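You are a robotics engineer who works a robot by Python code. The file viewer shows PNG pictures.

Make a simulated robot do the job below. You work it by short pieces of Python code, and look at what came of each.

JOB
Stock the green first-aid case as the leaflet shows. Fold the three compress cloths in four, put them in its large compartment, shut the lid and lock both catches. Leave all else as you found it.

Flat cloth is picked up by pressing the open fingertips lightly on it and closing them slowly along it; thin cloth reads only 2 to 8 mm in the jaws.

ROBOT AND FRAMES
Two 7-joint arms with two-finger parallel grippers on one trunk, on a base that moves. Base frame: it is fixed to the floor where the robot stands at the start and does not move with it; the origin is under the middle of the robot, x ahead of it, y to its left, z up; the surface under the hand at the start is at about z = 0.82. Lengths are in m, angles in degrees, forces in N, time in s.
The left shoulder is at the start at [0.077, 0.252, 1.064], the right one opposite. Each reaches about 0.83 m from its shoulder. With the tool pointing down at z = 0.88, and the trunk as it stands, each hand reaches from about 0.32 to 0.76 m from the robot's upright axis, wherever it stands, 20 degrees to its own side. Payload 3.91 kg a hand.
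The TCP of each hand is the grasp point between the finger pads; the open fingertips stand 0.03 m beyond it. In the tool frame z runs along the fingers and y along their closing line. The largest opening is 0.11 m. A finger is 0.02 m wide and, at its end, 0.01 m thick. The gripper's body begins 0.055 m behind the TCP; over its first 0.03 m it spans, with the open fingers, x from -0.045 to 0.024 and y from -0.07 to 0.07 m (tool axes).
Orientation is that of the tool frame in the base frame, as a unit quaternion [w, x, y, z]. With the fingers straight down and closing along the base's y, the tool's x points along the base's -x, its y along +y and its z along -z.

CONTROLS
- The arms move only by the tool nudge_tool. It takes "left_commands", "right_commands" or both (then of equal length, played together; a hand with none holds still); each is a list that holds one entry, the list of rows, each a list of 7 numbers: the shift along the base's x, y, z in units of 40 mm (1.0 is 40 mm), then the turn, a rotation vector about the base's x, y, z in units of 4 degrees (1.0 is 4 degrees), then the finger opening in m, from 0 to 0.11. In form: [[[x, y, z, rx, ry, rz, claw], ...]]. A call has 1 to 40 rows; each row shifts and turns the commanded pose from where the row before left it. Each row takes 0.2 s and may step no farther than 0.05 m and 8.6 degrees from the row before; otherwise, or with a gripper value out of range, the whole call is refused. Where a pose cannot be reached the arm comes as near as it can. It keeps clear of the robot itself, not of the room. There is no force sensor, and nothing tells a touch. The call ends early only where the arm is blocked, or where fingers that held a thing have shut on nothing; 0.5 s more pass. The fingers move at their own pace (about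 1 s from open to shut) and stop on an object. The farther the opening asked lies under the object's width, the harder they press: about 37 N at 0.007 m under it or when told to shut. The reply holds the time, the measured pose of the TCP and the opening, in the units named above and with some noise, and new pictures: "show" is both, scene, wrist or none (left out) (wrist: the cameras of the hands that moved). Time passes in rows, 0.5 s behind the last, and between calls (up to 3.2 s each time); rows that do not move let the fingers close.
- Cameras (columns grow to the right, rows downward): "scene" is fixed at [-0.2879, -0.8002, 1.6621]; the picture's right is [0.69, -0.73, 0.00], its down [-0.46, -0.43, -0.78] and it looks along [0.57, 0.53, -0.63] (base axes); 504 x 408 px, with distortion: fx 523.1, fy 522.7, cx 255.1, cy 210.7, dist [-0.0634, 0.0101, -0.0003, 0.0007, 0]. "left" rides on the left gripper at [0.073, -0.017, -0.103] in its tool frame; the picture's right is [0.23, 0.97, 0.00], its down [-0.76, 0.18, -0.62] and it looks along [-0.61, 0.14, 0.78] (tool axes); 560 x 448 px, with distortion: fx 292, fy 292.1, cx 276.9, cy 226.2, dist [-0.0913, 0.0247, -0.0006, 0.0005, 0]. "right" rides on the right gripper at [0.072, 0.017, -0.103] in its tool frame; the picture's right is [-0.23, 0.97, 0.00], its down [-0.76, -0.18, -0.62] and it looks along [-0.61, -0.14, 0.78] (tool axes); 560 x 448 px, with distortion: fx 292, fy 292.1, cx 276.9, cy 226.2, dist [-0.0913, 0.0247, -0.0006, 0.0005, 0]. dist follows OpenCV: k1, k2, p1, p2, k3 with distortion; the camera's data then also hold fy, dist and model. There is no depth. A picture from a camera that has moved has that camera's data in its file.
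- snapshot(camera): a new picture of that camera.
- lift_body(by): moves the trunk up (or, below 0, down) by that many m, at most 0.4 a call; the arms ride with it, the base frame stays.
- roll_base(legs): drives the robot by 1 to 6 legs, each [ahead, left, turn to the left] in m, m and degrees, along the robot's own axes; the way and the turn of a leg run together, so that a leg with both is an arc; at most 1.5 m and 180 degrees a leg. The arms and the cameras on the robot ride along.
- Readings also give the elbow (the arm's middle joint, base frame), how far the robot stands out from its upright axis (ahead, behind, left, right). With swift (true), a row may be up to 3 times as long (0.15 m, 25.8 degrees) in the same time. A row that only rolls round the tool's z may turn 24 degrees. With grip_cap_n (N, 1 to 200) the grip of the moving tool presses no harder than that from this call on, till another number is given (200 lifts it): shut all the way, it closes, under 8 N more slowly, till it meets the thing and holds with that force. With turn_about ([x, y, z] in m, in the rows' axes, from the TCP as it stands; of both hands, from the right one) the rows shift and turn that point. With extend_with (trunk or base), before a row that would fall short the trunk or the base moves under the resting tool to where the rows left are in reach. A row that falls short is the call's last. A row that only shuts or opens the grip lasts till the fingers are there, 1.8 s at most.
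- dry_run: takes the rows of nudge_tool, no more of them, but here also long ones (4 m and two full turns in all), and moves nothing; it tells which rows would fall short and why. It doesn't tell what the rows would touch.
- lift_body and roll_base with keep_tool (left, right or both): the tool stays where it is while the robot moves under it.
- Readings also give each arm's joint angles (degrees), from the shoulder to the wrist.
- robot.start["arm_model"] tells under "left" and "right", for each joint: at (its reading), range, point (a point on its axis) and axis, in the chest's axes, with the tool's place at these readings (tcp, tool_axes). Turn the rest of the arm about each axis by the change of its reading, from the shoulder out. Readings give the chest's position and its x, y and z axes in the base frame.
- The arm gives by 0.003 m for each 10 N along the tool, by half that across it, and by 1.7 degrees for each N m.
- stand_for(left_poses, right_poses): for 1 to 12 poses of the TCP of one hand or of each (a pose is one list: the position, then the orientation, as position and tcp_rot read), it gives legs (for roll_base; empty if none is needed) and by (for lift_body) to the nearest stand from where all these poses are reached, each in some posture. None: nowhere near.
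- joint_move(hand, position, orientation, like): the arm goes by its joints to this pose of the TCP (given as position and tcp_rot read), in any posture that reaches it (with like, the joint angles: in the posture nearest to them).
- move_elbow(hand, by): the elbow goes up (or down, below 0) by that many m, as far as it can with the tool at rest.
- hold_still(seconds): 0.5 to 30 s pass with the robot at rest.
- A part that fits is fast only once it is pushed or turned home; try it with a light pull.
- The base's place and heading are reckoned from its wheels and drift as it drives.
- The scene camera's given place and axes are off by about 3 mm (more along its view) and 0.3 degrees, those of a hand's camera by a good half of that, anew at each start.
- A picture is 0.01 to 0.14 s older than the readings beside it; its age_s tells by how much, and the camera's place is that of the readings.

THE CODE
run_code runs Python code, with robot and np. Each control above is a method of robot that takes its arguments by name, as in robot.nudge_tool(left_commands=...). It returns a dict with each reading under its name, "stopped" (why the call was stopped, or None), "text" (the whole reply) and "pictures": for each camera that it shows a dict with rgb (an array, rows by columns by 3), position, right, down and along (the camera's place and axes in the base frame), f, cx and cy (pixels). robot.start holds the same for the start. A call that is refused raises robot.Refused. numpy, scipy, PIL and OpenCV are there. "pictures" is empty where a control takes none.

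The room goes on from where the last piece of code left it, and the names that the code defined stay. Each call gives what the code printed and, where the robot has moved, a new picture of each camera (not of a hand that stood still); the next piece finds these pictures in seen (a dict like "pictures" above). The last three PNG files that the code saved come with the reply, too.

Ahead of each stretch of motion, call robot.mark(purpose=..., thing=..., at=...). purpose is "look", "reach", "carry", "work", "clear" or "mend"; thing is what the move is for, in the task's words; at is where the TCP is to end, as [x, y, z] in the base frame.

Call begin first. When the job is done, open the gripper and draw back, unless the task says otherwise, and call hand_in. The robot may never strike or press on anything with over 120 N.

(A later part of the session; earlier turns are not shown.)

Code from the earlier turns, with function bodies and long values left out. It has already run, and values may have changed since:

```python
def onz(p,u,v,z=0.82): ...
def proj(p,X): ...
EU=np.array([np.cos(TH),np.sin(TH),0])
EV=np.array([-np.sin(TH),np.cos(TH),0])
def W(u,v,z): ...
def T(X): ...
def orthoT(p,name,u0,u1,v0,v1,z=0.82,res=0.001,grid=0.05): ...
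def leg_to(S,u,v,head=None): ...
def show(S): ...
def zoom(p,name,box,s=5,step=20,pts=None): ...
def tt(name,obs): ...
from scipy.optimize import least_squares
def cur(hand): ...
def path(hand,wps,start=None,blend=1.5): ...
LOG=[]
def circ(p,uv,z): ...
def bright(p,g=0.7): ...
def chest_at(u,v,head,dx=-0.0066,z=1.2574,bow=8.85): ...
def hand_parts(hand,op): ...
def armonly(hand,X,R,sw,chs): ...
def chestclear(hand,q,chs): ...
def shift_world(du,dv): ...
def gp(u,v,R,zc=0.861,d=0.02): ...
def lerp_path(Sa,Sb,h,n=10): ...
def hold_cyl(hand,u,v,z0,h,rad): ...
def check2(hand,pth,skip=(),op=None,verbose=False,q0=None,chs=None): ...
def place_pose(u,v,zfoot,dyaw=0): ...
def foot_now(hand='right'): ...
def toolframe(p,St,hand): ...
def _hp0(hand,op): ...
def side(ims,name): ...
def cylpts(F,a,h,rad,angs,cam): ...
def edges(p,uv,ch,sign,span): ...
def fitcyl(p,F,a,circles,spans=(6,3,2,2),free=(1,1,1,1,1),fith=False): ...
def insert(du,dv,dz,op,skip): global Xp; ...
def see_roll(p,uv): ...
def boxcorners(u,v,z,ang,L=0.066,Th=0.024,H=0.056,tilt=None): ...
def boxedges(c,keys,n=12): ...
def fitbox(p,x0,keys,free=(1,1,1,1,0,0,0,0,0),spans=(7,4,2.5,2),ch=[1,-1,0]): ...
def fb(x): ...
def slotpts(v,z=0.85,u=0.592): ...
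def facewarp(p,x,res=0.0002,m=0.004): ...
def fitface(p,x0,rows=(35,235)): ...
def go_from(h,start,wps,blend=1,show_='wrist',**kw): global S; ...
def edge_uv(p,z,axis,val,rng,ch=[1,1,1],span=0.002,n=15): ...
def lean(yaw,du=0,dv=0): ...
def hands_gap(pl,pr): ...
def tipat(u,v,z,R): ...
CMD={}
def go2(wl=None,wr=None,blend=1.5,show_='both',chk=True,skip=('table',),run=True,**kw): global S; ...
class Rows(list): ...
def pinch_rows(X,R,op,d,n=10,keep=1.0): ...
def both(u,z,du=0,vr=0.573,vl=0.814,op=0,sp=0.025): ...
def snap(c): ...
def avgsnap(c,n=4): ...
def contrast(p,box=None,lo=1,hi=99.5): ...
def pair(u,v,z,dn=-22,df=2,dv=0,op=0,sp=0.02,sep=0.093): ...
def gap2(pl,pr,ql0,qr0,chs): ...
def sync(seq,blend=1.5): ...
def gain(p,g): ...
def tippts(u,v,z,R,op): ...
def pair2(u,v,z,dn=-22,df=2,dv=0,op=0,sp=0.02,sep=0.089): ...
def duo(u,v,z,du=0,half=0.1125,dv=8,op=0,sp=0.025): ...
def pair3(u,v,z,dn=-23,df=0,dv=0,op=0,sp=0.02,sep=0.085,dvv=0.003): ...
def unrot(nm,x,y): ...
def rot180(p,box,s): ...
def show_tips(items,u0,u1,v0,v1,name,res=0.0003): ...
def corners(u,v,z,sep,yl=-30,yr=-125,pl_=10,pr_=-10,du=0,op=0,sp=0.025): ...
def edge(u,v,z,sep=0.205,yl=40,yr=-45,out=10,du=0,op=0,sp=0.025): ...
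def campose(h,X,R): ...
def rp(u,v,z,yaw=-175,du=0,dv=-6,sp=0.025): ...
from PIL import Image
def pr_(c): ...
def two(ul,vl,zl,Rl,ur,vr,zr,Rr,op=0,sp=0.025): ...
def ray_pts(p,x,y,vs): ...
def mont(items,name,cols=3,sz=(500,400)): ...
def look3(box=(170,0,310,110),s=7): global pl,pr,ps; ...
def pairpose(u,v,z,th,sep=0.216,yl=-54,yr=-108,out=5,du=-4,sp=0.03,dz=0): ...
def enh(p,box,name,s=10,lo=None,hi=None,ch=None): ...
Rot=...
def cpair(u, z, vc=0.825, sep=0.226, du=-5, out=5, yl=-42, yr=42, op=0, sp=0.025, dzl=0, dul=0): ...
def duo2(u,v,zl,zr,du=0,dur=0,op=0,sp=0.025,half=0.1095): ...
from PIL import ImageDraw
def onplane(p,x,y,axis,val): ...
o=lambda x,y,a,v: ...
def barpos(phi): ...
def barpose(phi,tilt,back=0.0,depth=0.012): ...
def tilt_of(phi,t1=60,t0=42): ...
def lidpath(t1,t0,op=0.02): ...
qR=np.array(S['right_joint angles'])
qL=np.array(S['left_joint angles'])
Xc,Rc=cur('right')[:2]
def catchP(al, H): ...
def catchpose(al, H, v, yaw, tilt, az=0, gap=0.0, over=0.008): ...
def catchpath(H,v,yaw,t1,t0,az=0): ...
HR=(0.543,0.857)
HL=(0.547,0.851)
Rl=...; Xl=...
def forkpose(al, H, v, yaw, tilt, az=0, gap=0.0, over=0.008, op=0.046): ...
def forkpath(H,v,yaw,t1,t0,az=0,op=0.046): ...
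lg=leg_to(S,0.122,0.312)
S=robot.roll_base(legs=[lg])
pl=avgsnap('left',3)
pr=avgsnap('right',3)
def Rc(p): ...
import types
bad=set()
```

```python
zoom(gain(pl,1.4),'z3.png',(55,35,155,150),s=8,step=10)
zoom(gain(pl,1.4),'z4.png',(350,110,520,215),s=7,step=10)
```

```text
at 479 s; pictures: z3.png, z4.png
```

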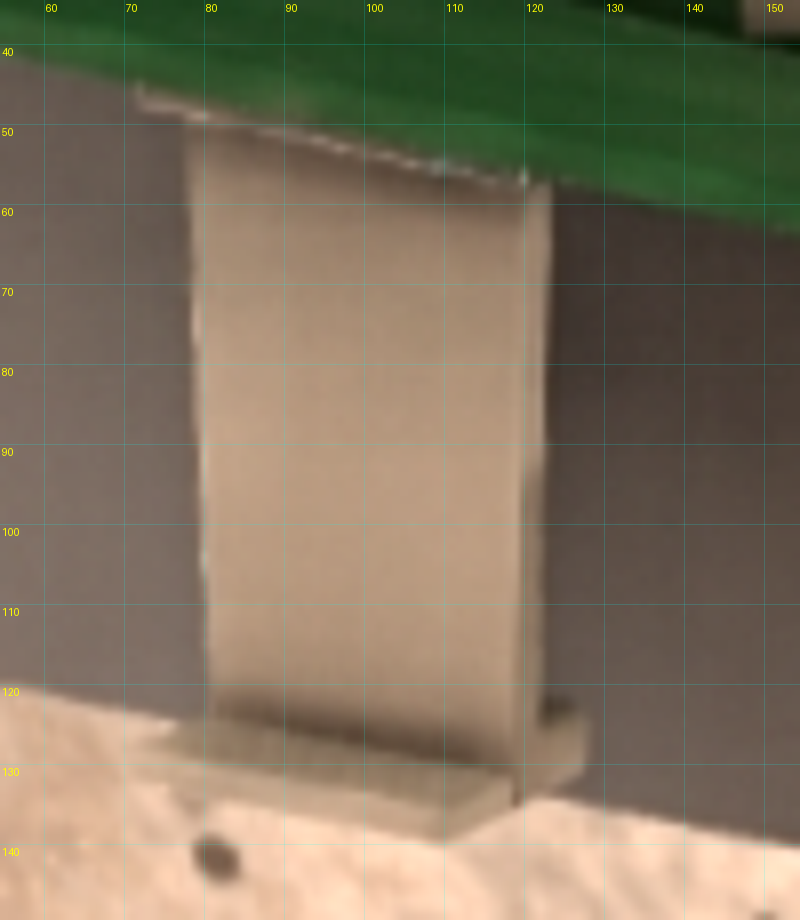

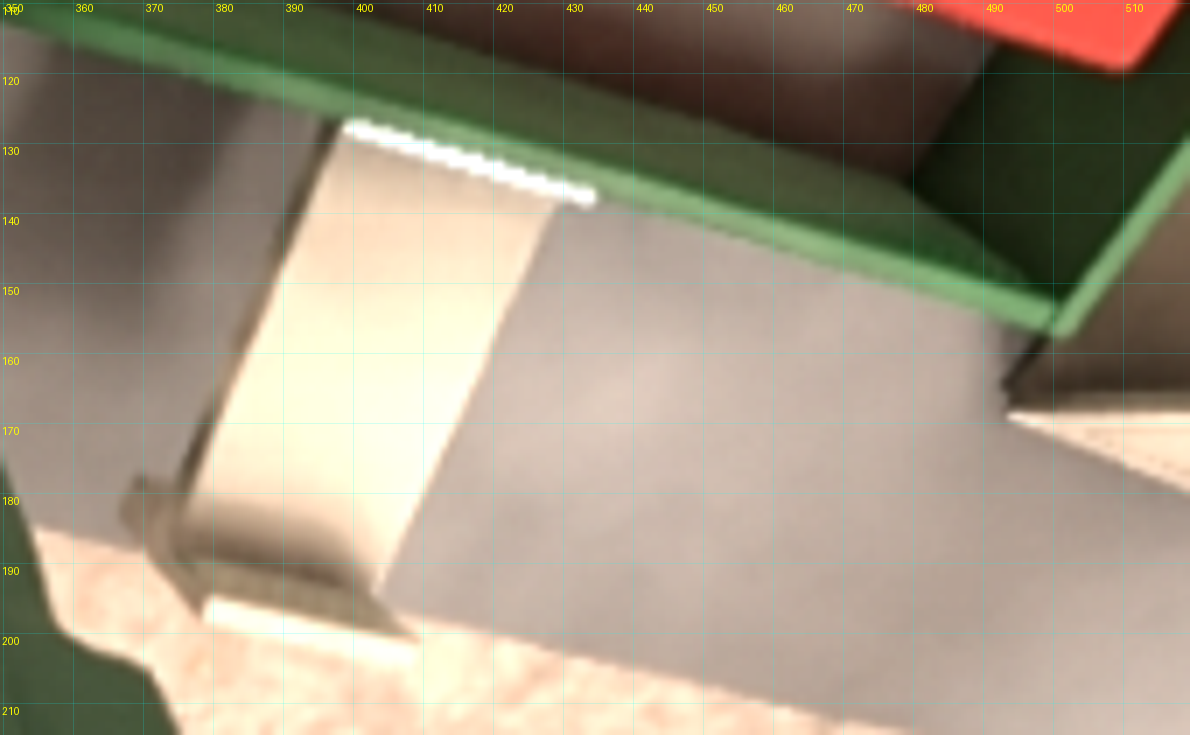

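```python
def shifted(p,du,dv,dz):
    q=dict(p); q['position']=list(np.array(p['position'])+EU*du+EV*dv+np.array([0,0,dz])); return q
prs=shifted(pr,0.004,0.005,-0.006)
F={'R tab L':((166,133.5),(367,183.5)),'R hook L':((165.5,165),(378,198.5)),'R hook R':((134,173),(408.5,205)),'R pin L':((196.5,183.5),(398.5,127.5)),'R pin R':((166.5,190.7),(434.5,138)),'FR rim':((123.5,215),(502,157.5)),
   'L tab R':((419.5,77.5),(127.5,131)),'L hook R':((433,108.5),(110,140)),'L hook L':((471,102),(70,132)),'L pin R':((408.5,141.5),(121,57)),'L pin L':((443,136),(72,47))}
for k,(a_,b_) in F.items(): tt(k,[(prs,a_[0]-.5,a_[1]-.5),(pl,b_[0]-.5,b_[1]-.5)])
print('table edge L', T(onz(pl,121,134.5,0.82)), T(onz(pl,353,184.5,0.82)))
print('base of case, right cam', T(onz(pr,477,102.5,0.826)),T(onz(pr,217,155,0.826)), 'rim', T(onz(pr,504.5,142,0.887)),T(onz(pr,123,214.5,0.887)))
```

```text
R tab L [0.4829 0.186  0.847 ] [0.0001, 0.0001]
R hook L [0.4882 0.1871 0.8828] [0.0001, 0.0001]
R hook R [0.4884 0.1551 0.8827] [0.0004, 0.0004]
R pin L [0.5471 0.188  0.8591] [0.0001, 0.0001]
R pin R [0.547  0.1518 0.8597] [0.0004, 0.0004]
FR rim [0.5518 0.0953 0.8775] [0.0004, 0.0004]
L tab R [0.4851 0.4195 0.8485] [0.0012, 0.0012]
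L hook R [0.4907 0.4195 0.8827] [0.0012, 0.0012]
L hook L [0.4914 0.4507 0.8834] [0.0017, 0.0017]
L pin R [0.5495 0.4165 0.8599] [0.0011, 0.0011]
L pin L [0.5496 0.4515 0.8617] [0.0017, 0.0017]
table edge L [0.4654 0.4398 0.82  ] [0.4644 0.1873 0.82  ]
base of case, right cam [0.5498 0.4991 0.826 ] [0.5469 0.2051 0.826 ] rim [0.5489 0.4989 0.887 ] [0.5431 0.0949 0.887 ]
at 479 s; pictures: none, as the robot has not moved
```

```python
HG=np.array([0.7715,0.886]); RB=0.2565; VB=0.298
print(barpos(103),barpos(0))
RLw=lean(90,-32,4)
wl=[(tipat(0.53,0.40,0.985,lean(160,-3,3)),lean(160,-3,3),0.046,0.03),(tipat(0.49,0.51,0.98,lean(120,-18,5)),lean(120,-18,5),0.046,0.03),(tipat(0.455,0.56,0.96,RLw),RLw,0.046,0.025)]
Ra=lean(-20,-25,0); Rb_=lean(-62,-36,0)
wr=[(tipat(0.44,0.275,1.03,Ra),Ra,0.046,0.03),(tipat(0.62,0.285,1.135,Rb_),Rb_,0.04,0.036),barpose(103,45,0.055,depth=0.018)+(0.036,0.03)]
wl,wr=sync(list(zip(wl,wr)))
r=go2(wl,wr,run=False)
w2=list(wr)+[barpose(103,45,0,0.018)+(0.02,0.03)]+[barpose(phi,tilt_of(phi,45,34),0,0.018)+(0.02,0.045) for phi in (90,75,60,45,30,15,0)]
r=go2(None,w2,run=False,skip=('table','lid','handle'))
```

```text
[0.8435 0.298  1.1322] [0.5154 0.298  0.9008]
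left rows 18 end sw 18 limit margins [59. 32. 15. -4. 14. 40. 91.] min clear [((0.087, 'fing', 'catchL'), 7), ((0.087, 'fing', 'catchL'), 8), ((0.089, 'fing', 'catchL'), 2)]
right rows 18 end sw 8 limit margins [ 55.  29.  35.  10.  45.  31. 118.] min clear [((0.034, 'fing', 'handle'), 17), ((0.038, 'fing', 'handle'), 16), ((0.054, 'fing', 'handle'), 15)]
hands gap (0.024, 'body', 'body') at 2 end (0.292, 'cam', 'shell')
left hand would fall short: row 16, 17 (row 16: joint 4 at its end (1 is at the shoulder); short by 0.011 m and 5.0 degrees; the last pose is in reach with the trunk moved by -0.4 m; with extend_with the robot looks for a place from which the rows are in reach)
right rows 30 end sw 7 limit margins [ 55.  25.  34.  10.  20.  29. 118.] min clear [((0.016, 'fing', 'wallF'), 29), ((0.028, 'fing', 'wallF'), 28), ((0.055, 'fing', 'wallF'), 27)]
right hand would fall short: row 7, 8, 9, 10, 11, 12, 13, 14, 15, 16, 17, 18, 23, 24, 25, 26, 27, 28, 29 (row 7: the arm would meet the other arm; short by 0.027 m and 6.0 degrees; another posture of the arm reaches the last pose; with extend_with the robot looks for a place from which the rows are in reach)
at 479 s; pictures: scene
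```

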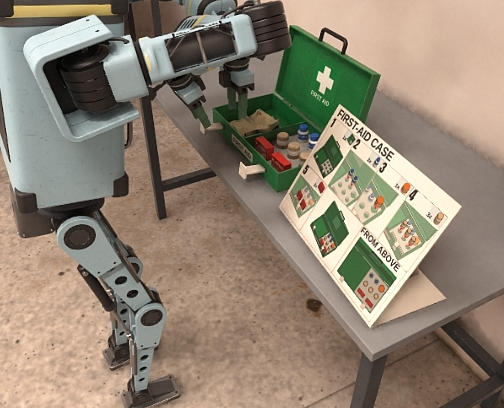

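```python
RLw=lean(90,-27,3)
wl=[(tipat(0.545,0.41,0.98,lean(165,0,2)),lean(165,0,2),0.046,0.03),(tipat(0.535,0.53,0.96,lean(122,-14,4)),lean(122,-14,4),0.046,0.03),(tipat(0.515,0.59,0.925,RLw),RLw,0.046,0.025)]
Ra=lean(-12,-24,0); Rb_=lean(-58,-36,0)
wr=[(tipat(0.435,0.265,1.02,Ra),Ra,0.046,0.03),(tipat(0.61,0.28,1.13,Rb_),Rb_,0.04,0.036),barpose(103,45,0.055,depth=0.018)+(0.036,0.03)]
wl,wr=sync(list(zip(wl,wr)))
r=go2(wl,wr,run=False)
w2=list(wr)+[barpose(103,45,0,0.018)+(0.02,0.03)]+[barpose(phi,tilt_of(phi,45,34),0,0.018)+(0.02,0.045) for phi in (90,75,60,45,30,15,0)]
r=go2(wl,w2,run=False,skip=('table','lid','handle'))
```

```text
left rows 19 end sw 19 limit margins [63. 32. 20. 12. 25. 40. 91.] min clear [((0.076, 'fing', 'catchL'), 8), ((0.077, 'fing', 'catchL'), 7), ((0.077, 'fing', 'catchL'), 9)]
right rows 19 end sw 8 limit margins [ 55.  29.  34.   9.  45.  32. 117.] min clear [((0.034, 'fing', 'handle'), 18), ((0.038, 'fing', 'handle'), 17), ((0.054, 'fing', 'handle'), 16)]
hands gap (0.043, 'body', 'body') at 2 end (0.296, 'cam', 'shell')
every row is in reach
left rows 19 end sw 19 limit margins [63. 32. 20. 12. 25. 40. 91.] min clear [((0.076, 'fing', 'catchL'), 8), ((0.077, 'fing', 'catchL'), 7), ((0.077, 'fing', 'catchL'), 9)]
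right rows 31 end sw 7 limit margins [ 55.  24.  33.   9.  20.  29. 117.] min clear [((0.016, 'fing', 'wallF'), 30), ((0.028, 'fing', 'wallF'), 29), ((0.056, 'fing', 'wallF'), 28)]
hands gap (0.043, 'body', 'body') at 2 end (0.097, 'cam', 'cam')
every row is in reach
at 479 s; pictures: scene
```

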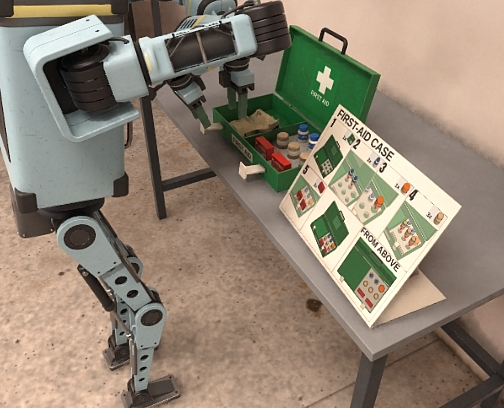

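```python
robot.mark(purpose='reach',thing='handle of the lid',at=[float(x) for x in wr[-1][0]])
r=go2(wl,wr)
pr=avgsnap('right',4); pl=avgsnap('left',2); ps=avgsnap('scene',3)
b=barpos(103)
line=[W(b[0],v,b[2]) for v in np.linspace(VB-0.055,VB+0.055,12)]
def overlay(p,pts,name,box,s=3,g=1.2,col='red'):
    im=Image.fromarray(np.clip(p['rgb'].astype(float)*g,0,255).astype(np.uint8)).crop(box).resize(((box[2]-box[0])*s,(box[3]-box[1])*s),Image.BICUBIC); d_=ImageDraw.Draw(im)
    for q in proj(p,np.array(pts)):
        if np.all(np.isfinite(q)):
            x,y=(q[0]-box[0]+.5)*s,(q[1]-box[1]+.5)*s; d_.ellipse([x-2.5,y-2.5,x+2.5,y+2.5],fill=col)
    for x in range((box[0]//20+1)*20,box[2],20): d_.text(((x-box[0])*s,2),str(x),fill='yellow'); d_.line([((x-box[0])*s,0),((x-box[0])*s,8)],fill='yellow')
    for y in range((box[1]//20+1)*20,box[3],20): d_.text((2,(y-box[1])*s),str(y),fill='yellow'); d_.line([(0,(y-box[1])*s),(8,(y-box[1])*s)],fill='yellow')
    im.save(name)
overlay(pr,line,'z1.png',(120,0,460,280),s=4)
```

```text
left rows 19 end sw 19 limit margins [63. 32. 20. 12. 25. 40. 91.] min clear [((0.076, 'fing', 'catchL'), 8), ((0.077, 'fing', 'catchL'), 7), ((0.077, 'fing', 'catchL'), 9)]
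right rows 19 end sw 8 limit margins [ 55.  29.  34.   9.  45.  32. 117.] min clear [((0.034, 'fing', 'handle'), 18), ((0.038, 'fing', 'handle'), 17), ((0.054, 'fing', 'handle'), 16)]
hands gap (0.043, 'body', 'body') at 2 end (0.296, 'cam', 'shell')
left err mm [-1.5 -1.   0.7] deg 0.16
right err mm [-0.  -0.9  0.4] deg 0.23
t 483.7 stopped None | base uv [0.1214 0.3194] head -0.3 out [0.72, 0.28, 0.61, 0.32] chest [0.109  0.3185 1.2574]
  left [0.4999 0.5905 0.9524] ypr [ 89.1  -2.9 -27.1] open 0.0462 elb [0.3   0.858 1.248] [101.9, 63.8, -122.3, 132.1, -138.5, 59.0, -5.1]
  right [0.7961 0.2971 1.18  ] ypr [-90.    0.2  45. ] open 0.037 elb [0.459 0.065 1.302] [107.3, 5.4, -94.1, 60.2, -119.8, 67.0, -27.8]
at 484 s; pictures: scene, right, left, z1.png
```

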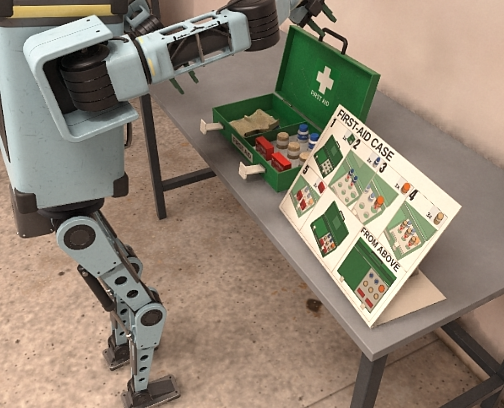

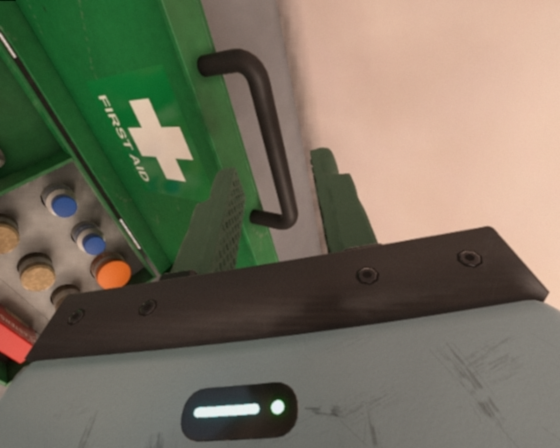

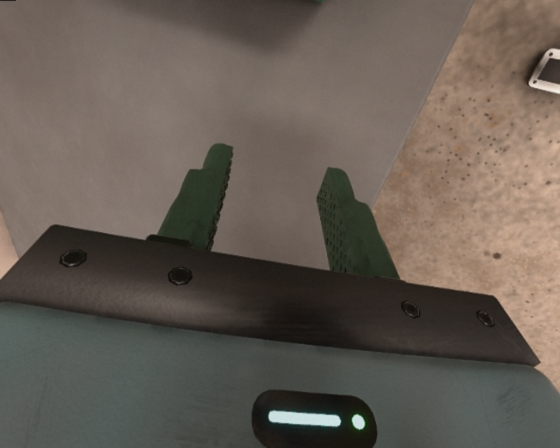

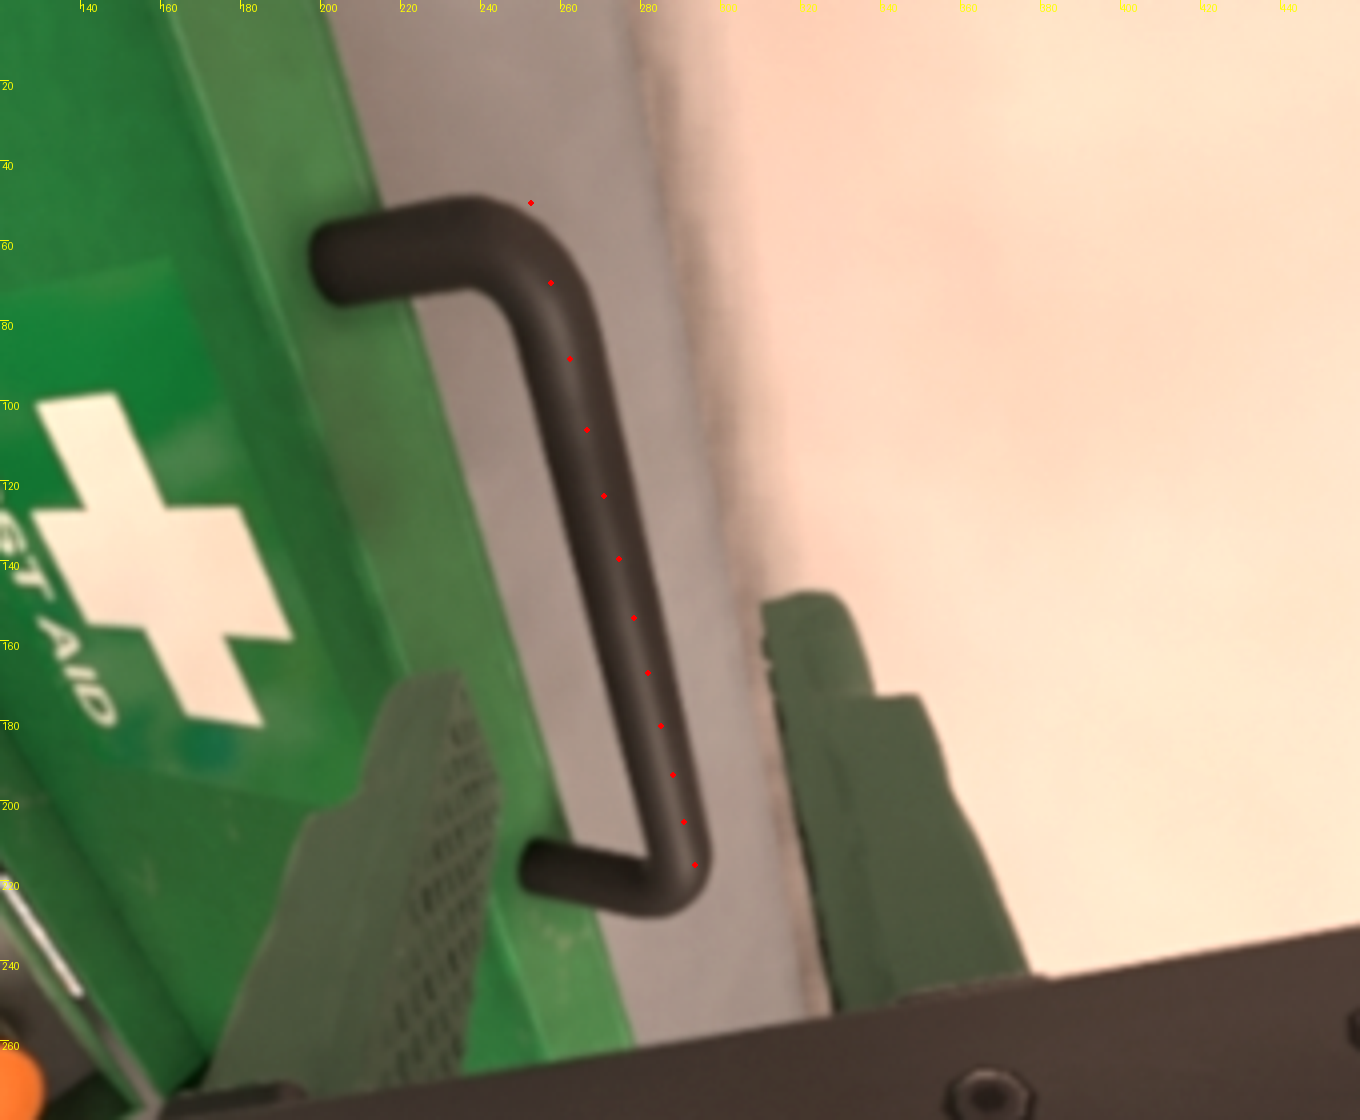

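```python
HG=np.array([0.771,0.8855]); VB=0.296
wr=[barpose(103,45,0.028,0.018)+(0.024,0.014),barpose(103,45,0.0,0.018)+(0.022,0.011),barpose(103,45,0.0,0.018)+(0.016,0.01,2)]
robot.mark(purpose='reach',thing='handle of the lid',at=[float(x) for x in wr[-1][0]])
r=go2(None,wr,skip=('table','handle'))
pr=avgsnap('right',2)
b=barpos(103); line=[W(b[0],v,b[2]) for v in np.linspace(VB-0.055,VB+0.055,12)]
overlay(pr,line,'z1.png',(120,0,460,280),s=3)
```

```text
right rows 8 end sw 6 limit margins [ 63.  22.  52.  42.  44.  49. 137.] min clear [((0.004, 'fing', 'lid'), 5), ((0.005, 'fing', 'lid'), 4), ((0.006, 'fing', 'lid'), 6)]
right err mm [-0.5 -0.2  0. ] deg 0.32
t 485.7 stopped None | base uv [0.1214 0.3194] head -0.3 out [0.75, 0.28, 0.61, 0.31] chest [0.1091 0.3188 1.2574]
  left [0.5004 0.5905 0.9524] ypr [ 89.1  -2.9 -26.9] open 0.0462 elb [0.3   0.858 1.248] [102.0, 63.7, -122.3, 132.0, -138.4, 58.9, -5.1]
  right [0.834  0.2958 1.1402] ypr [-90.1  -0.   44.7] open 0.0169 elb [0.461 0.101 1.274] [102.5, -0.9, -94.5, 43.9, -119.1, 59.7, -35.5]
at 486 s; pictures: scene, right, z1.png
```

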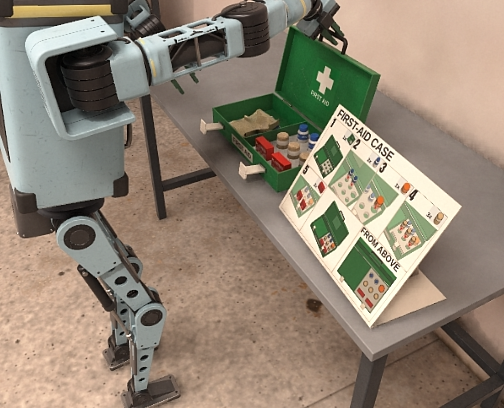

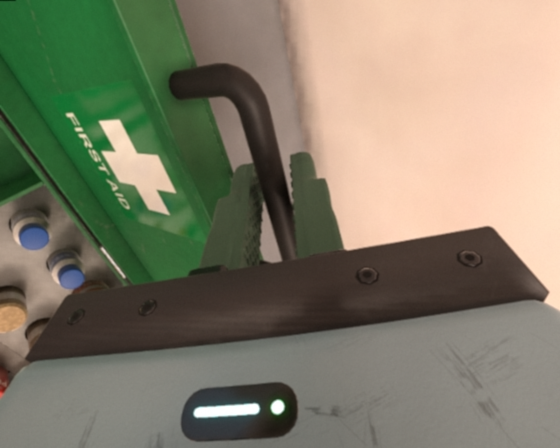

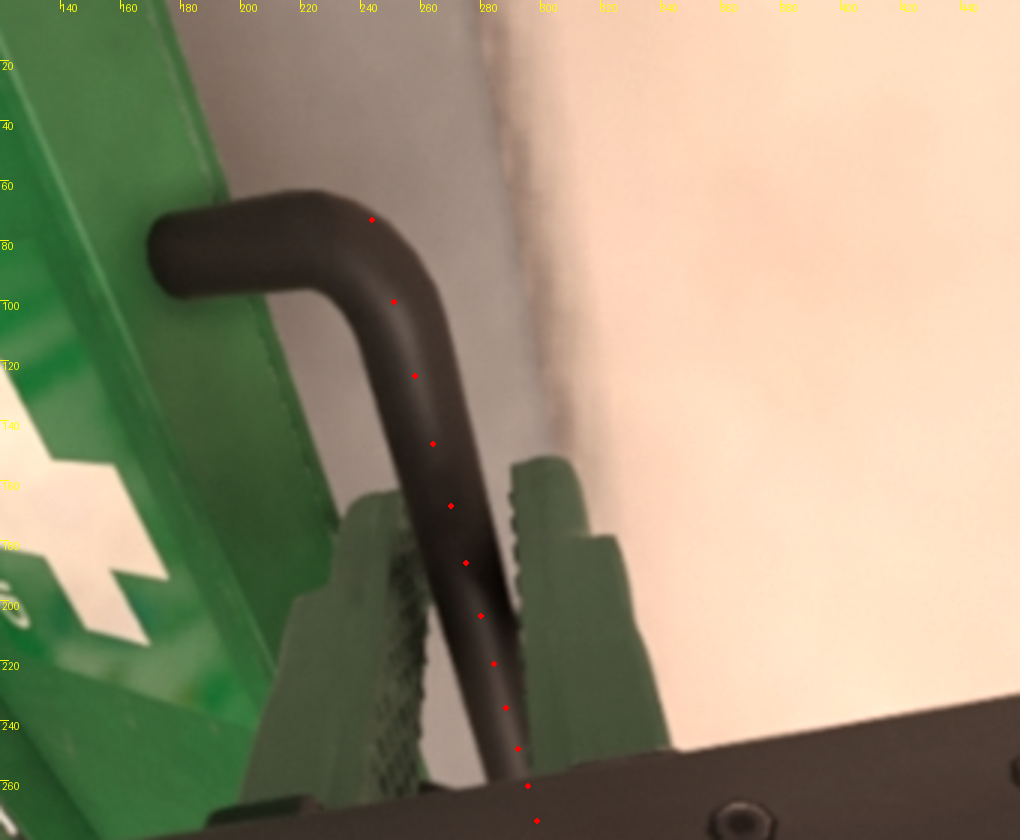

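```python
phis=[99,93,86,78,70,62,54,46,38,30,22,15,9,4,0]
sps=[0.010,0.018,0.024]+[0.026]*7+[0.024,0.02,0.014,0.009,0.006]
wr=[barpose(phi,np.interp(phi,[0,60,103],[35,38,45]),0,0.018)+(0.016,sp) for phi,sp in zip(phis,sps)]
r=go2(None,wr,run=False,blend=1.0,skip=('table','lid','handle'))
pth=path('right',wr,blend=1.0)
print([round(float(np.hypot(*(T(p[0]+p[1].apply([0,0,0.012]))[[0,2]]-HG))),4) for p in pth])
```

```text
right rows 26 end sw 6 limit margins [ 63.  23.  34.  26.  18.  28. 138.] min clear [((0.017, 'fing', 'wallF'), 25), ((0.019, 'fing', 'wallF'), 24), ((0.023, 'fing', 'wallF'), 23)]
every row is in reach
[0.2563, 0.2564, 0.2561, 0.2561, 0.2561, 0.2559, 0.2559, 0.256, 0.256, 0.2559, 0.256, 0.256, 0.2559, 0.2559, 0.2561, 0.256, 0.2561, 0.2563, 0.2561, 0.2564, 0.2563, 0.2563, 0.2564, 0.2563, 0.2564, 0.2565]
at 486 s; pictures: scene
```

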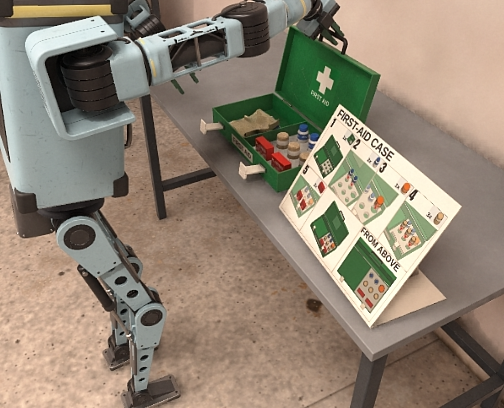

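```python
robot.mark(purpose='work',thing='lid of the first-aid case',at=[float(x) for x in wr[-1][0]])
r=go2(None,wr,blend=1.0,skip=('table','lid','handle'))
pr=avgsnap('right',3); ps=avgsnap('scene',6); pl=avgsnap('left',2)
b=barpos(0); line=[W(b[0],v,b[2]) for v in np.linspace(VB-0.055,VB+0.055,12)]
overlay(pr,line,'z1.png',(100,0,560,280),s=3,g=1.4)
zoom(gain(ps,1.2),'z.png',(190,70,350,200),s=7,step=10)
```

```text
right rows 26 end sw 6 limit margins [ 63.  23.  34.  26.  18.  28. 138.] min clear [((0.017, 'fing', 'wallF'), 25), ((0.019, 'fing', 'wallF'), 24), ((0.023, 'fing', 'wallF'), 23)]
right err mm [-0.7 -0.  -0.4] deg 0.44
t 491.2 stopped None | base uv [0.1214 0.3194] head -0.3 out [0.42, 0.28, 0.61, 0.37] chest [0.1091 0.3186 1.2575]
  left [0.5004 0.5905 0.9523] ypr [ 89.2  -2.9 -26.9] open 0.0462 elb [0.3   0.858 1.248] [101.9, 63.7, -122.3, 131.9, -138.4, 58.9, -5.1]
  right [0.5074 0.296  0.9097] ypr [-90.3   0.1  35.3] open 0.0169 elb [0.448 0.013 1.175] [86.7, 14.0, -113.7, 113.5, -146.2, 83.6, 23.6]
at 491 s; pictures: scene, right, z1.png, z.png
```

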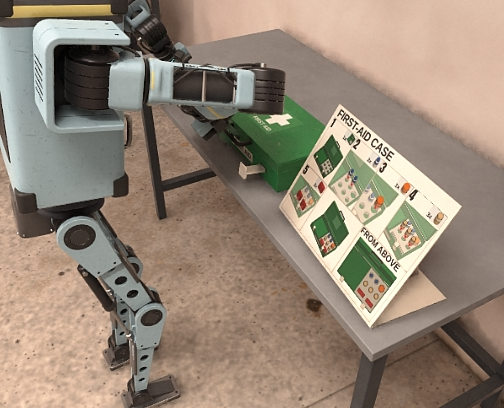

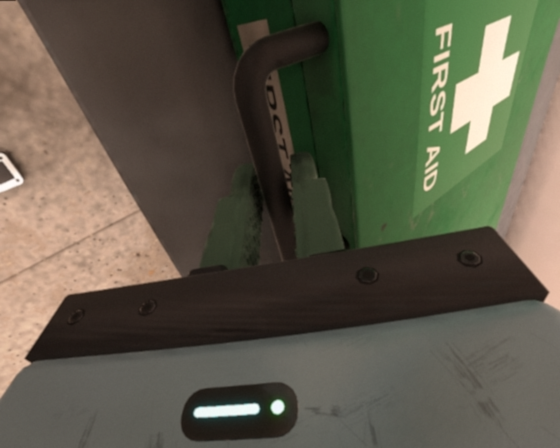

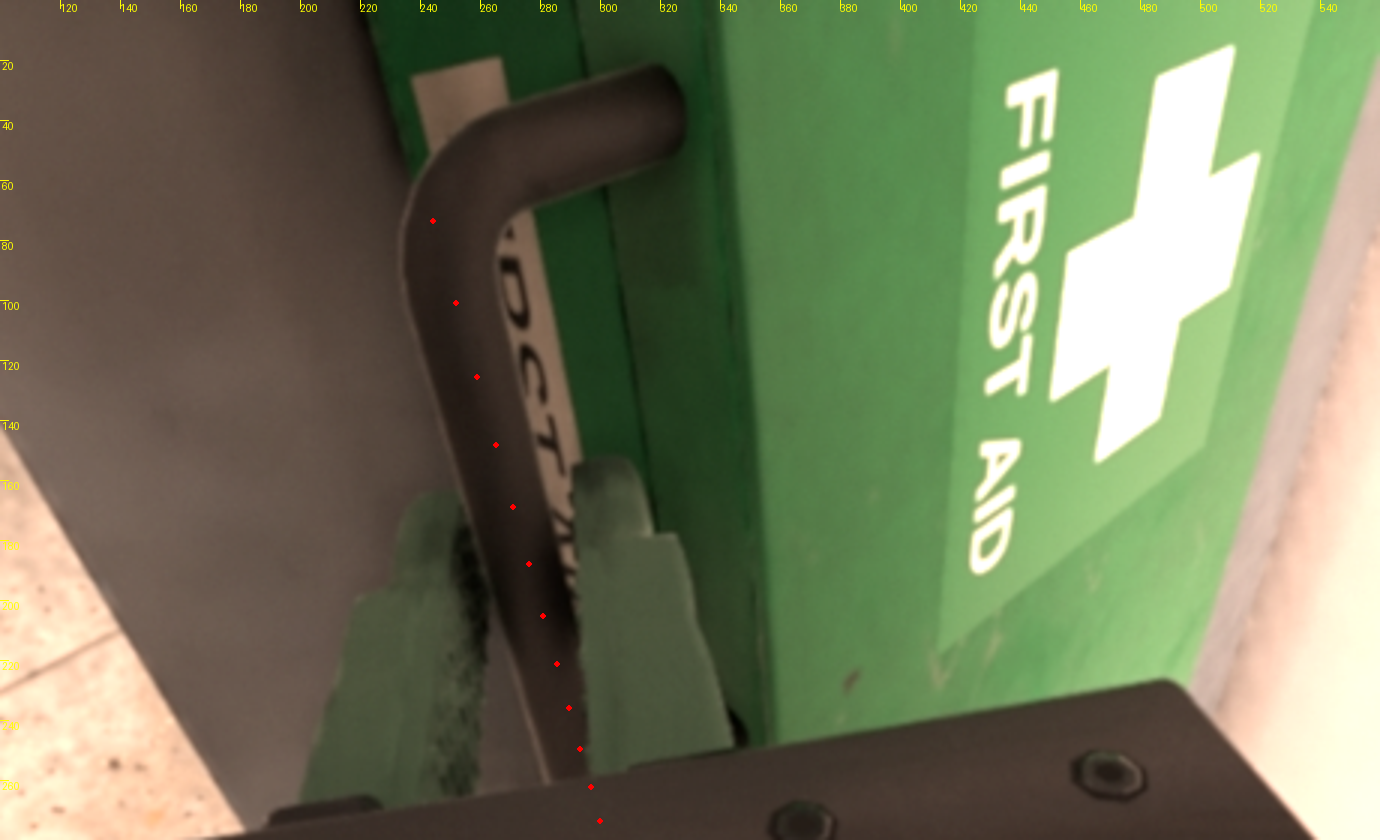

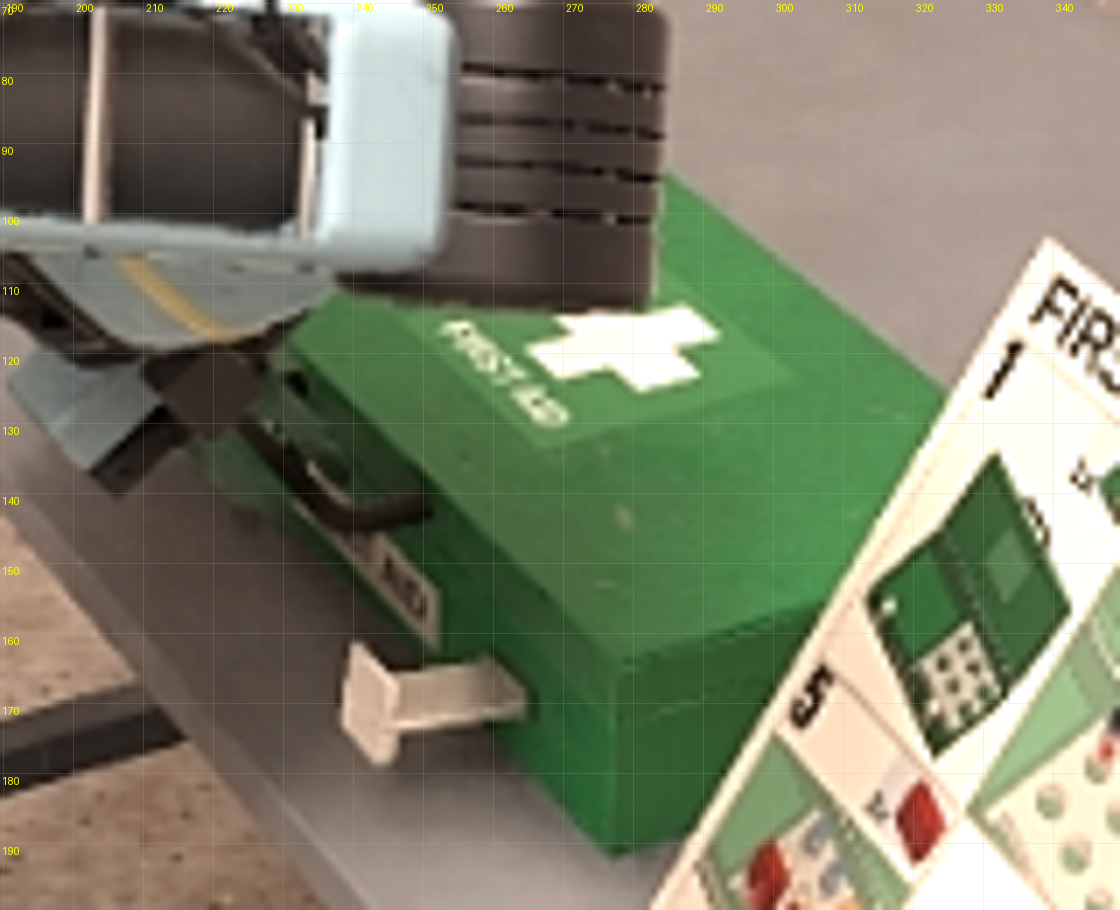

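```python
def catchP(al,H):
    a=np.radians(al); r_=0.0625 if al<52 else 0.0625-0.006*min(1,(al-52)/10)
    return np.array([H[0]-r_*np.cos(a)-0.0145*np.sin(a), H[1]+r_*np.sin(a)-0.0145*np.cos(a)])
HR=np.array([0.543,0.859]); HL=np.array([0.549,0.853]); VR=0.166; VL=0.435
TL=38; AZ=0; OPC=0.045
def fk2(al,gap=0,over=0.009,sp=0.012,tl=None,az=None):
    tl=TL if tl is None else tl; az=AZ if az is None else az
    return (forkpose(al,HL,VL,90,tl,-az,gap,over,OPC)+(OPC,sp),forkpose(al,HR,VR,-90,tl,az,gap,over,OPC)+(OPC,sp))
Xl,Rl=CMD['left'][:2] if 'left' in CMD else cur('left')[:2]
Rm=lean(90,-30,2)
def approach(az):
    s1=((tipat(0.505,0.57,0.925,Rm),Rm,OPC,0.02),barpose(0,35,0.042,0.018)+(0.02,0.014))
    Rm2=lean(90,-34,0); Rr2=lean(-90+az/2,-36,0)
    s2=((tipat(0.482,0.49,0.915,Rm2),Rm2,OPC,0.025),(tipat(0.478,0.215,0.925,Rr2),Rr2,OPC,0.025))
    return [s1,s2,fk2(8,0.005,-0.028,0.02,az=az)]
for az in (0,-10):
    seq=approach(az)+[fk2(8,0.005,0.009,az=az)]+[fk2(al,az=az,over=0.009 if al<52 else 0.006) for al in (15,30,45,62,76,90)]
    wl,wr=sync(seq); print('az',az)
    r=go2(wl,wr,run=False,skip=('lid','handle','catchL','catchR'))
```

```text
az 0
left rows 23 end sw 10 limit margins [ 68.  53.  25.   7.   2.  28. 147.] min clear [((0.014, 'fing', 'table'), 13), ((0.014, 'fing', 'wallF'), 14), ((0.016, 'fing', 'wallF'), 15)]
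right rows 23 end sw 16 limit margins [ 73.  37.  22.   9.   0.  26. 145.] min clear [((0.02, 'fing', 'table'), 13), ((0.021, 'fing', 'wallF'), 0), ((0.021, 'fing', 'wallF'), 14)]
hands gap (0.052, 'cam', 'cam') at 10 end (0.052, 'cam', 'cam')
every row is in reach
az -10
left rows 23 end sw 7 limit margins [ 68.  50.  25.   7.   6.  21. 140.] min clear [((0.013, 'fing', 'wallF'), 14), ((0.014, 'fing', 'table'), 13), ((0.015, 'fing', 'wallF'), 15)]
right rows 23 end sw 12 limit margins [ 76.  37.  25.  10.   5.  24. 138.] min clear [((0.02, 'fing', 'table'), 13), ((0.02, 'fing', 'wallF'), 14), ((0.021, 'fing', 'wallF'), 0)]
hands gap (0.027, 'cam', 'cam') at 10 end (0.033, 'cam', 'cam')
every row is in reach
at 491 s; pictures: scene
```

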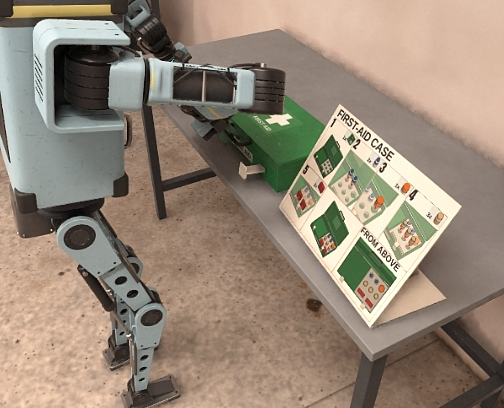

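```python
TL=37; AZ=-3
seq=approach(AZ)
wl,wr=sync(seq)
robot.mark(purpose='reach',thing='catches of the first-aid case',at=[float(x) for x in wr[-1][0]])
r=go2(wl,wr,skip=('lid','handle','catchL','catchR'))
pr=avgsnap('right',4); pl=avgsnap('left',4)
def catchpts(al,H,v):
    a=np.radians(al); rad=np.array([-np.cos(a),np.sin(a)]); nr=np.array([np.sin(a),np.cos(a)])
    out=[]
    for vv in (v-0.016,v+0.016):
        for r_,n_ in ((0.0625,-0.0145),(0.0625,0.0215),(0,0)):
            q=H+rad*r_+nr*n_; out.append(W(q[0],vv,q[1]))
    return out
overlay(pr,catchpts(8,HR,VR),'z1.png',(160,40,440,270),s=4,g=1.2)
overlay(pl,catchpts(8,HL,VL),'z2.png',(120,40,400,270),s=4,g=1.3)
```

```text
left rows 12 end sw 6 limit margins [ 68.  52.  25.   7.   6.  26. 145.] min clear [((0.04, 'fing', 'table'), 11), ((0.044, 'fing', 'table'), 10), ((0.049, 'fing', 'wallF'), 9)]
right rows 12 end sw 11 limit margins [ 79.  37.  24.  10.   4.  26. 143.] min clear [((0.021, 'fing', 'wallF'), 0), ((0.033, 'fing', 'wallF'), 1), ((0.045, 'fing', 'wallF'), 2)]
hands gap (0.043, 'cam', 'cam') at 11 end (0.043, 'cam', 'cam')
left err mm [-0.5 -0.6  0.4] deg 0.25
right err mm [-0.6 -0.  -0.2] deg 0.2
t 494.1 stopped None | base uv [0.1214 0.3194] head -0.3 out [0.39, 0.28, 0.46, 0.5] chest [0.1092 0.3189 1.2572]
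  left [0.4637 0.4333 0.9046] ypr [ 93.2  -0.1 -37. ] open 0.0462 elb [0.419 0.709 1.161] [83.6, 29.0, -117.7, 129.3, -157.7, 89.1, 27.4]
  right [0.4576 0.1671 0.91  ] ypr [-92.9  -0.1  37.2] open 0.0449 elb [ 0.41  -0.102  1.187] [88.6, 34.5, -123.9, 133.8, -159.7, 85.6, 29.4]
at 494 s; pictures: scene, right, left, z1.png, z2.png
```

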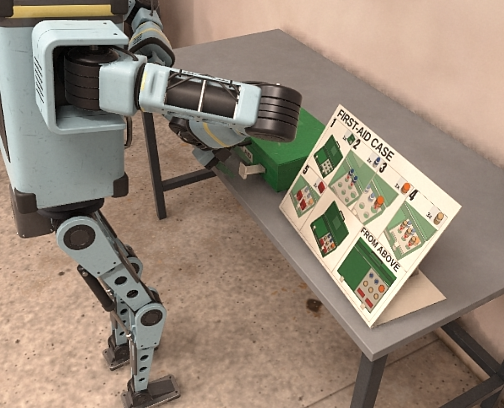

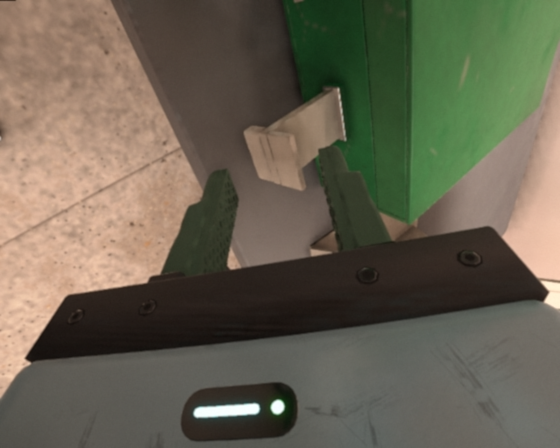

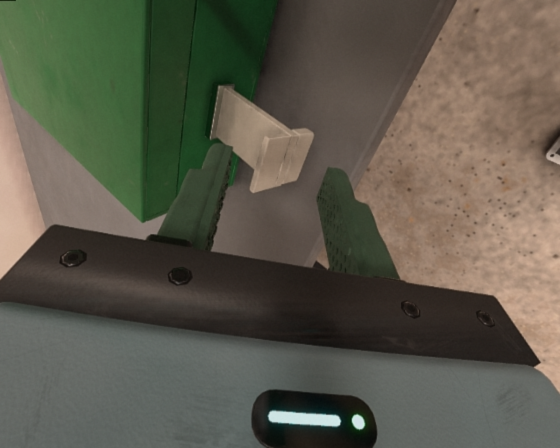

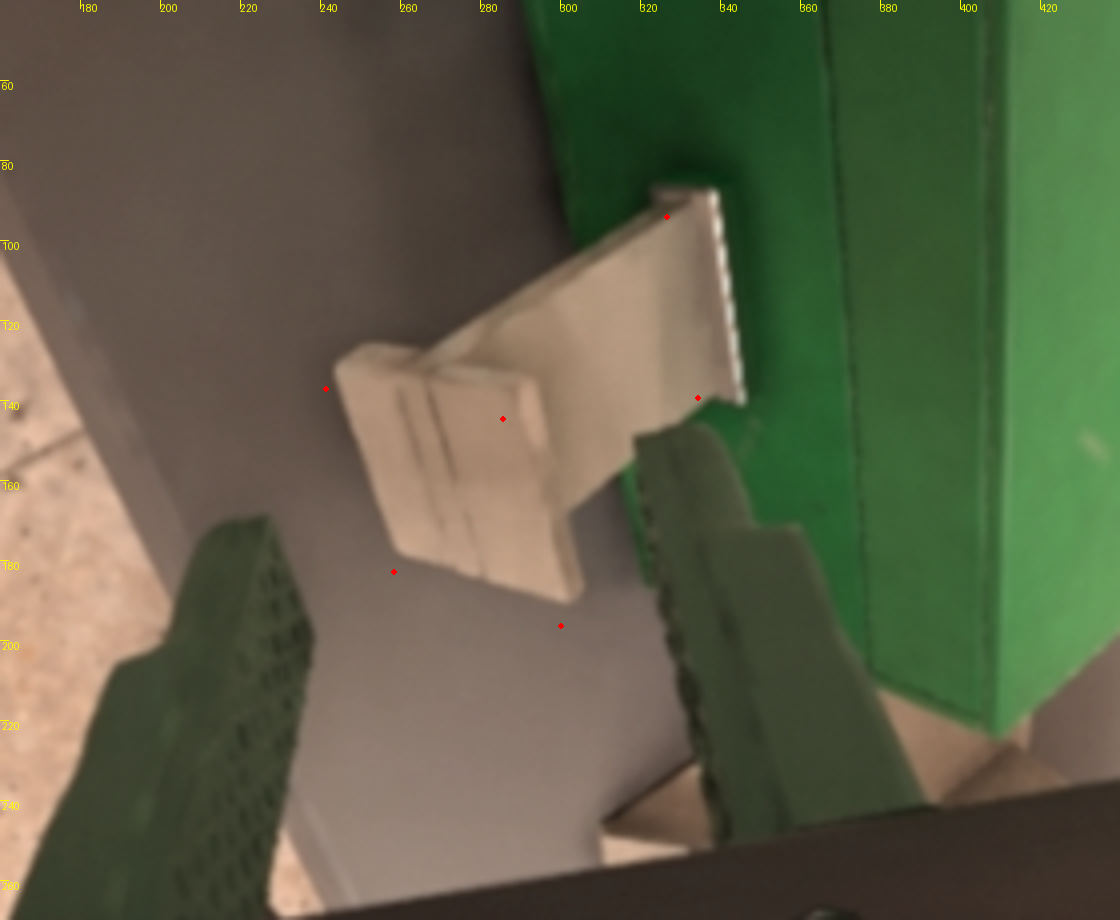

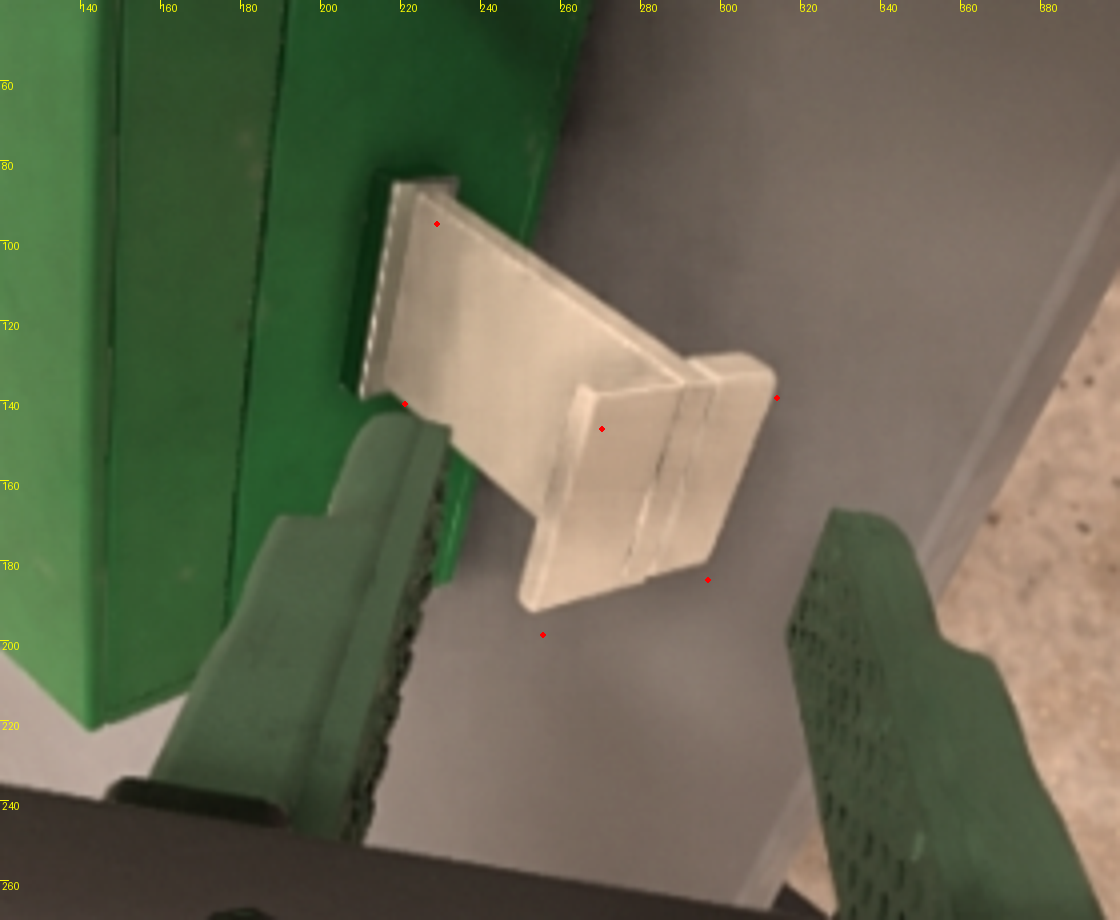

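```python
prev=LOG[[i for i in range(len(LOG)) if abs(LOG[i]['time']-479.4)<0.3][0]]['pictures']
print('right cam'); 
for k,a_,b_ in (('tab L',(166,133.5),(243.3,132)),('tab R',(137,140.5),(259,178)),('hook L',(165.5,165),(289.5,137)),('hook R',(134,173),(302,191)),('pin L',(196.5,183.5),(338.5,87.5)),('pin R',(166.5,190.7),(345.5,141))):
    tt(k,[(prev['right'],a_[0]-.5,a_[1]-.5),(pr,b_[0]-.5,b_[1]-.5)])
print('left cam')
for k,a_,b_ in (('tab R',(127.5,131),(314,134.5)),('hook R',(110,140),(268.3,139)),('hook L',(70,132),(253,193)),('pin R',(121,57),(218.5,85.5)),('pin L',(72,47),(210.5,139.5))):
    tt(k,[(prev['left'],a_[0]-.5,a_[1]-.5),(pl,b_[0]-.5,b_[1]-.5)])
from scipy.optimize import least_squares
for nm,p,H,v,obs in (('R',pr,HR,VR,{3:(243.3,132),0:(259,178),4:(289.5,137),1:(302,191)}),('L',pl,HL,VL,{0:(314,134.5),3:(297,180),1:(268.3,139),4:(253,193)})):
    P_=np.array(catchpts(8,H,v)); idx=list(obs); ob=np.array([obs[i] for i in idx])-0.5
    f=lambda x:(proj(p,P_[idx]+EU*x[0]+EV*x[1]+np.array([0,0,x[2]]))-ob).ravel()
    s_=least_squares(f,[0,0,0],x_scale=0.001); print(nm,np.round(s_.x,4),np.round(s_.fun,1))
print('table by wall foot: R',T(onplane(pr,300,93,0,0.549)) if False else onplane(pr,300,93,0,0.551),'L',onplane(pl,255,90,0,0.557))
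```

```text
right cam
Traceback (most recent call last):
  File "code272", line 5, in <module>
    tt(k,[(prev['right'],a_[0]-.5,a_[1]-.5),(pr,b_[0]-.5,b_[1]-.5)])
           ~~~~^^^^^^^^^
KeyError: 'right'
at 494 s; pictures: none, as the robot has not moved
```

```python
e0=LOG[[i for i in range(len(LOG)) if abs(LOG[i]['time']-479.4)<0.3][0]]
def pose_of(e,h):
    q=e[h+'_tcp_rot']; return np.array(e[h+'_position']),Rot.from_quat([q[1],q[2],q[3],q[0]])
def moved(p,now,then):
    D=then[1]*now[1].inv(); q=dict(p)
    q['position']=then[0]+D.apply(np.array(p['position'])-now[0])
    for k in ('right','down','along'): q[k]=D.apply(np.array(p[k]))
    return q
prev={'right':shifted(prs,-0.004,-0.005,0.006),'left':moved(pl,pose_of(S,'left'),pose_of(e0,'left'))}
print('right cam')
for k,a_,b_ in (('tab L',(166,133.5),(243.3,132)),('tab R',(137,140.5),(259,178)),('hook L',(165.5,165),(289.5,137)),('hook R',(134,173),(302,191)),('pin L',(196.5,183.5),(338.5,87.5)),('pin R',(166.5,190.7),(345.5,141))):
    tt(k,[(prev['right'],a_[0]-.5,a_[1]-.5),(pr,b_[0]-.5,b_[1]-.5)])
print('left cam')
for k,a_,b_ in (('tab R',(127.5,131),(314,134.5)),('hook R',(110,140),(268.3,139)),('hook L',(70,132),(253,193)),('pin R',(121,57),(218.5,85.5)),('pin L',(72,47),(210.5,139.5))):
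    tt(k,[(prev['left'],a_[0]-.5,a_[1]-.5),(pl,b_[0]-.5,b_[1]-.5)])
from scipy.optimize import least_squares
for nm,p,H,v,obs in (('R',pr,HR,VR,{3:(243.3,132),0:(259,178),4:(289.5,137),1:(302,191)}),('L',pl,HL,VL,{0:(314,134.5),3:(297,180),1:(268.3,139),4:(253,193)})):
    P_=np.array(catchpts(8,H,v)); idx=list(obs); ob=np.array([obs[i] for i in idx])-0.5
    f=lambda x:(proj(p,P_[idx]+EU*x[0]+EV*x[1]+np.array([0,0,x[2]]))-ob).ravel()
    s_=least_squares(f,[0,0,0],x_scale=0.001); print(nm,np.round(s_.x,4),np.round(s_.fun,1))
```

```text
right cam
tab L [0.4816 0.1814 0.8507] [0.002, 0.002]
tab R [0.4842 0.1463 0.845 ] [0.0016, 0.0016]
hook L [0.4911 0.1794 0.8822] [0.0018, 0.0018]
hook R [0.4924 0.1438 0.8799] [0.0012, 0.0012]
pin L [0.5425 0.1852 0.8681] [0.0022, 0.0022]
pin R [0.5588 0.1378 0.8525] [0.0018, 0.0018]
left cam
tab R [0.4861 0.4185 0.8491] [0.0025, 0.0025]
hook R [0.4924 0.4179 0.8842] [0.0025, 0.0025]
hook L [0.4926 0.4505 0.884 ] [0.0019, 0.0019]
pin R [0.5508 0.4146 0.8629] [0.0022, 0.0022]
pin L [0.5506 0.4508 0.8629] [0.0022, 0.0022]
R [0.0017 0.0032 0.0012] [-0.2 -0.9  1.1  0.1 -1.2  0.6  0.6  0. ]
L [ 0.0006 -0.0042  0.0026] [-0.2 -1.5 -0.8  0.1  0.2  0.9  0.6  0.5]
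at 494 s; pictures: none, as the robot has not moved
```

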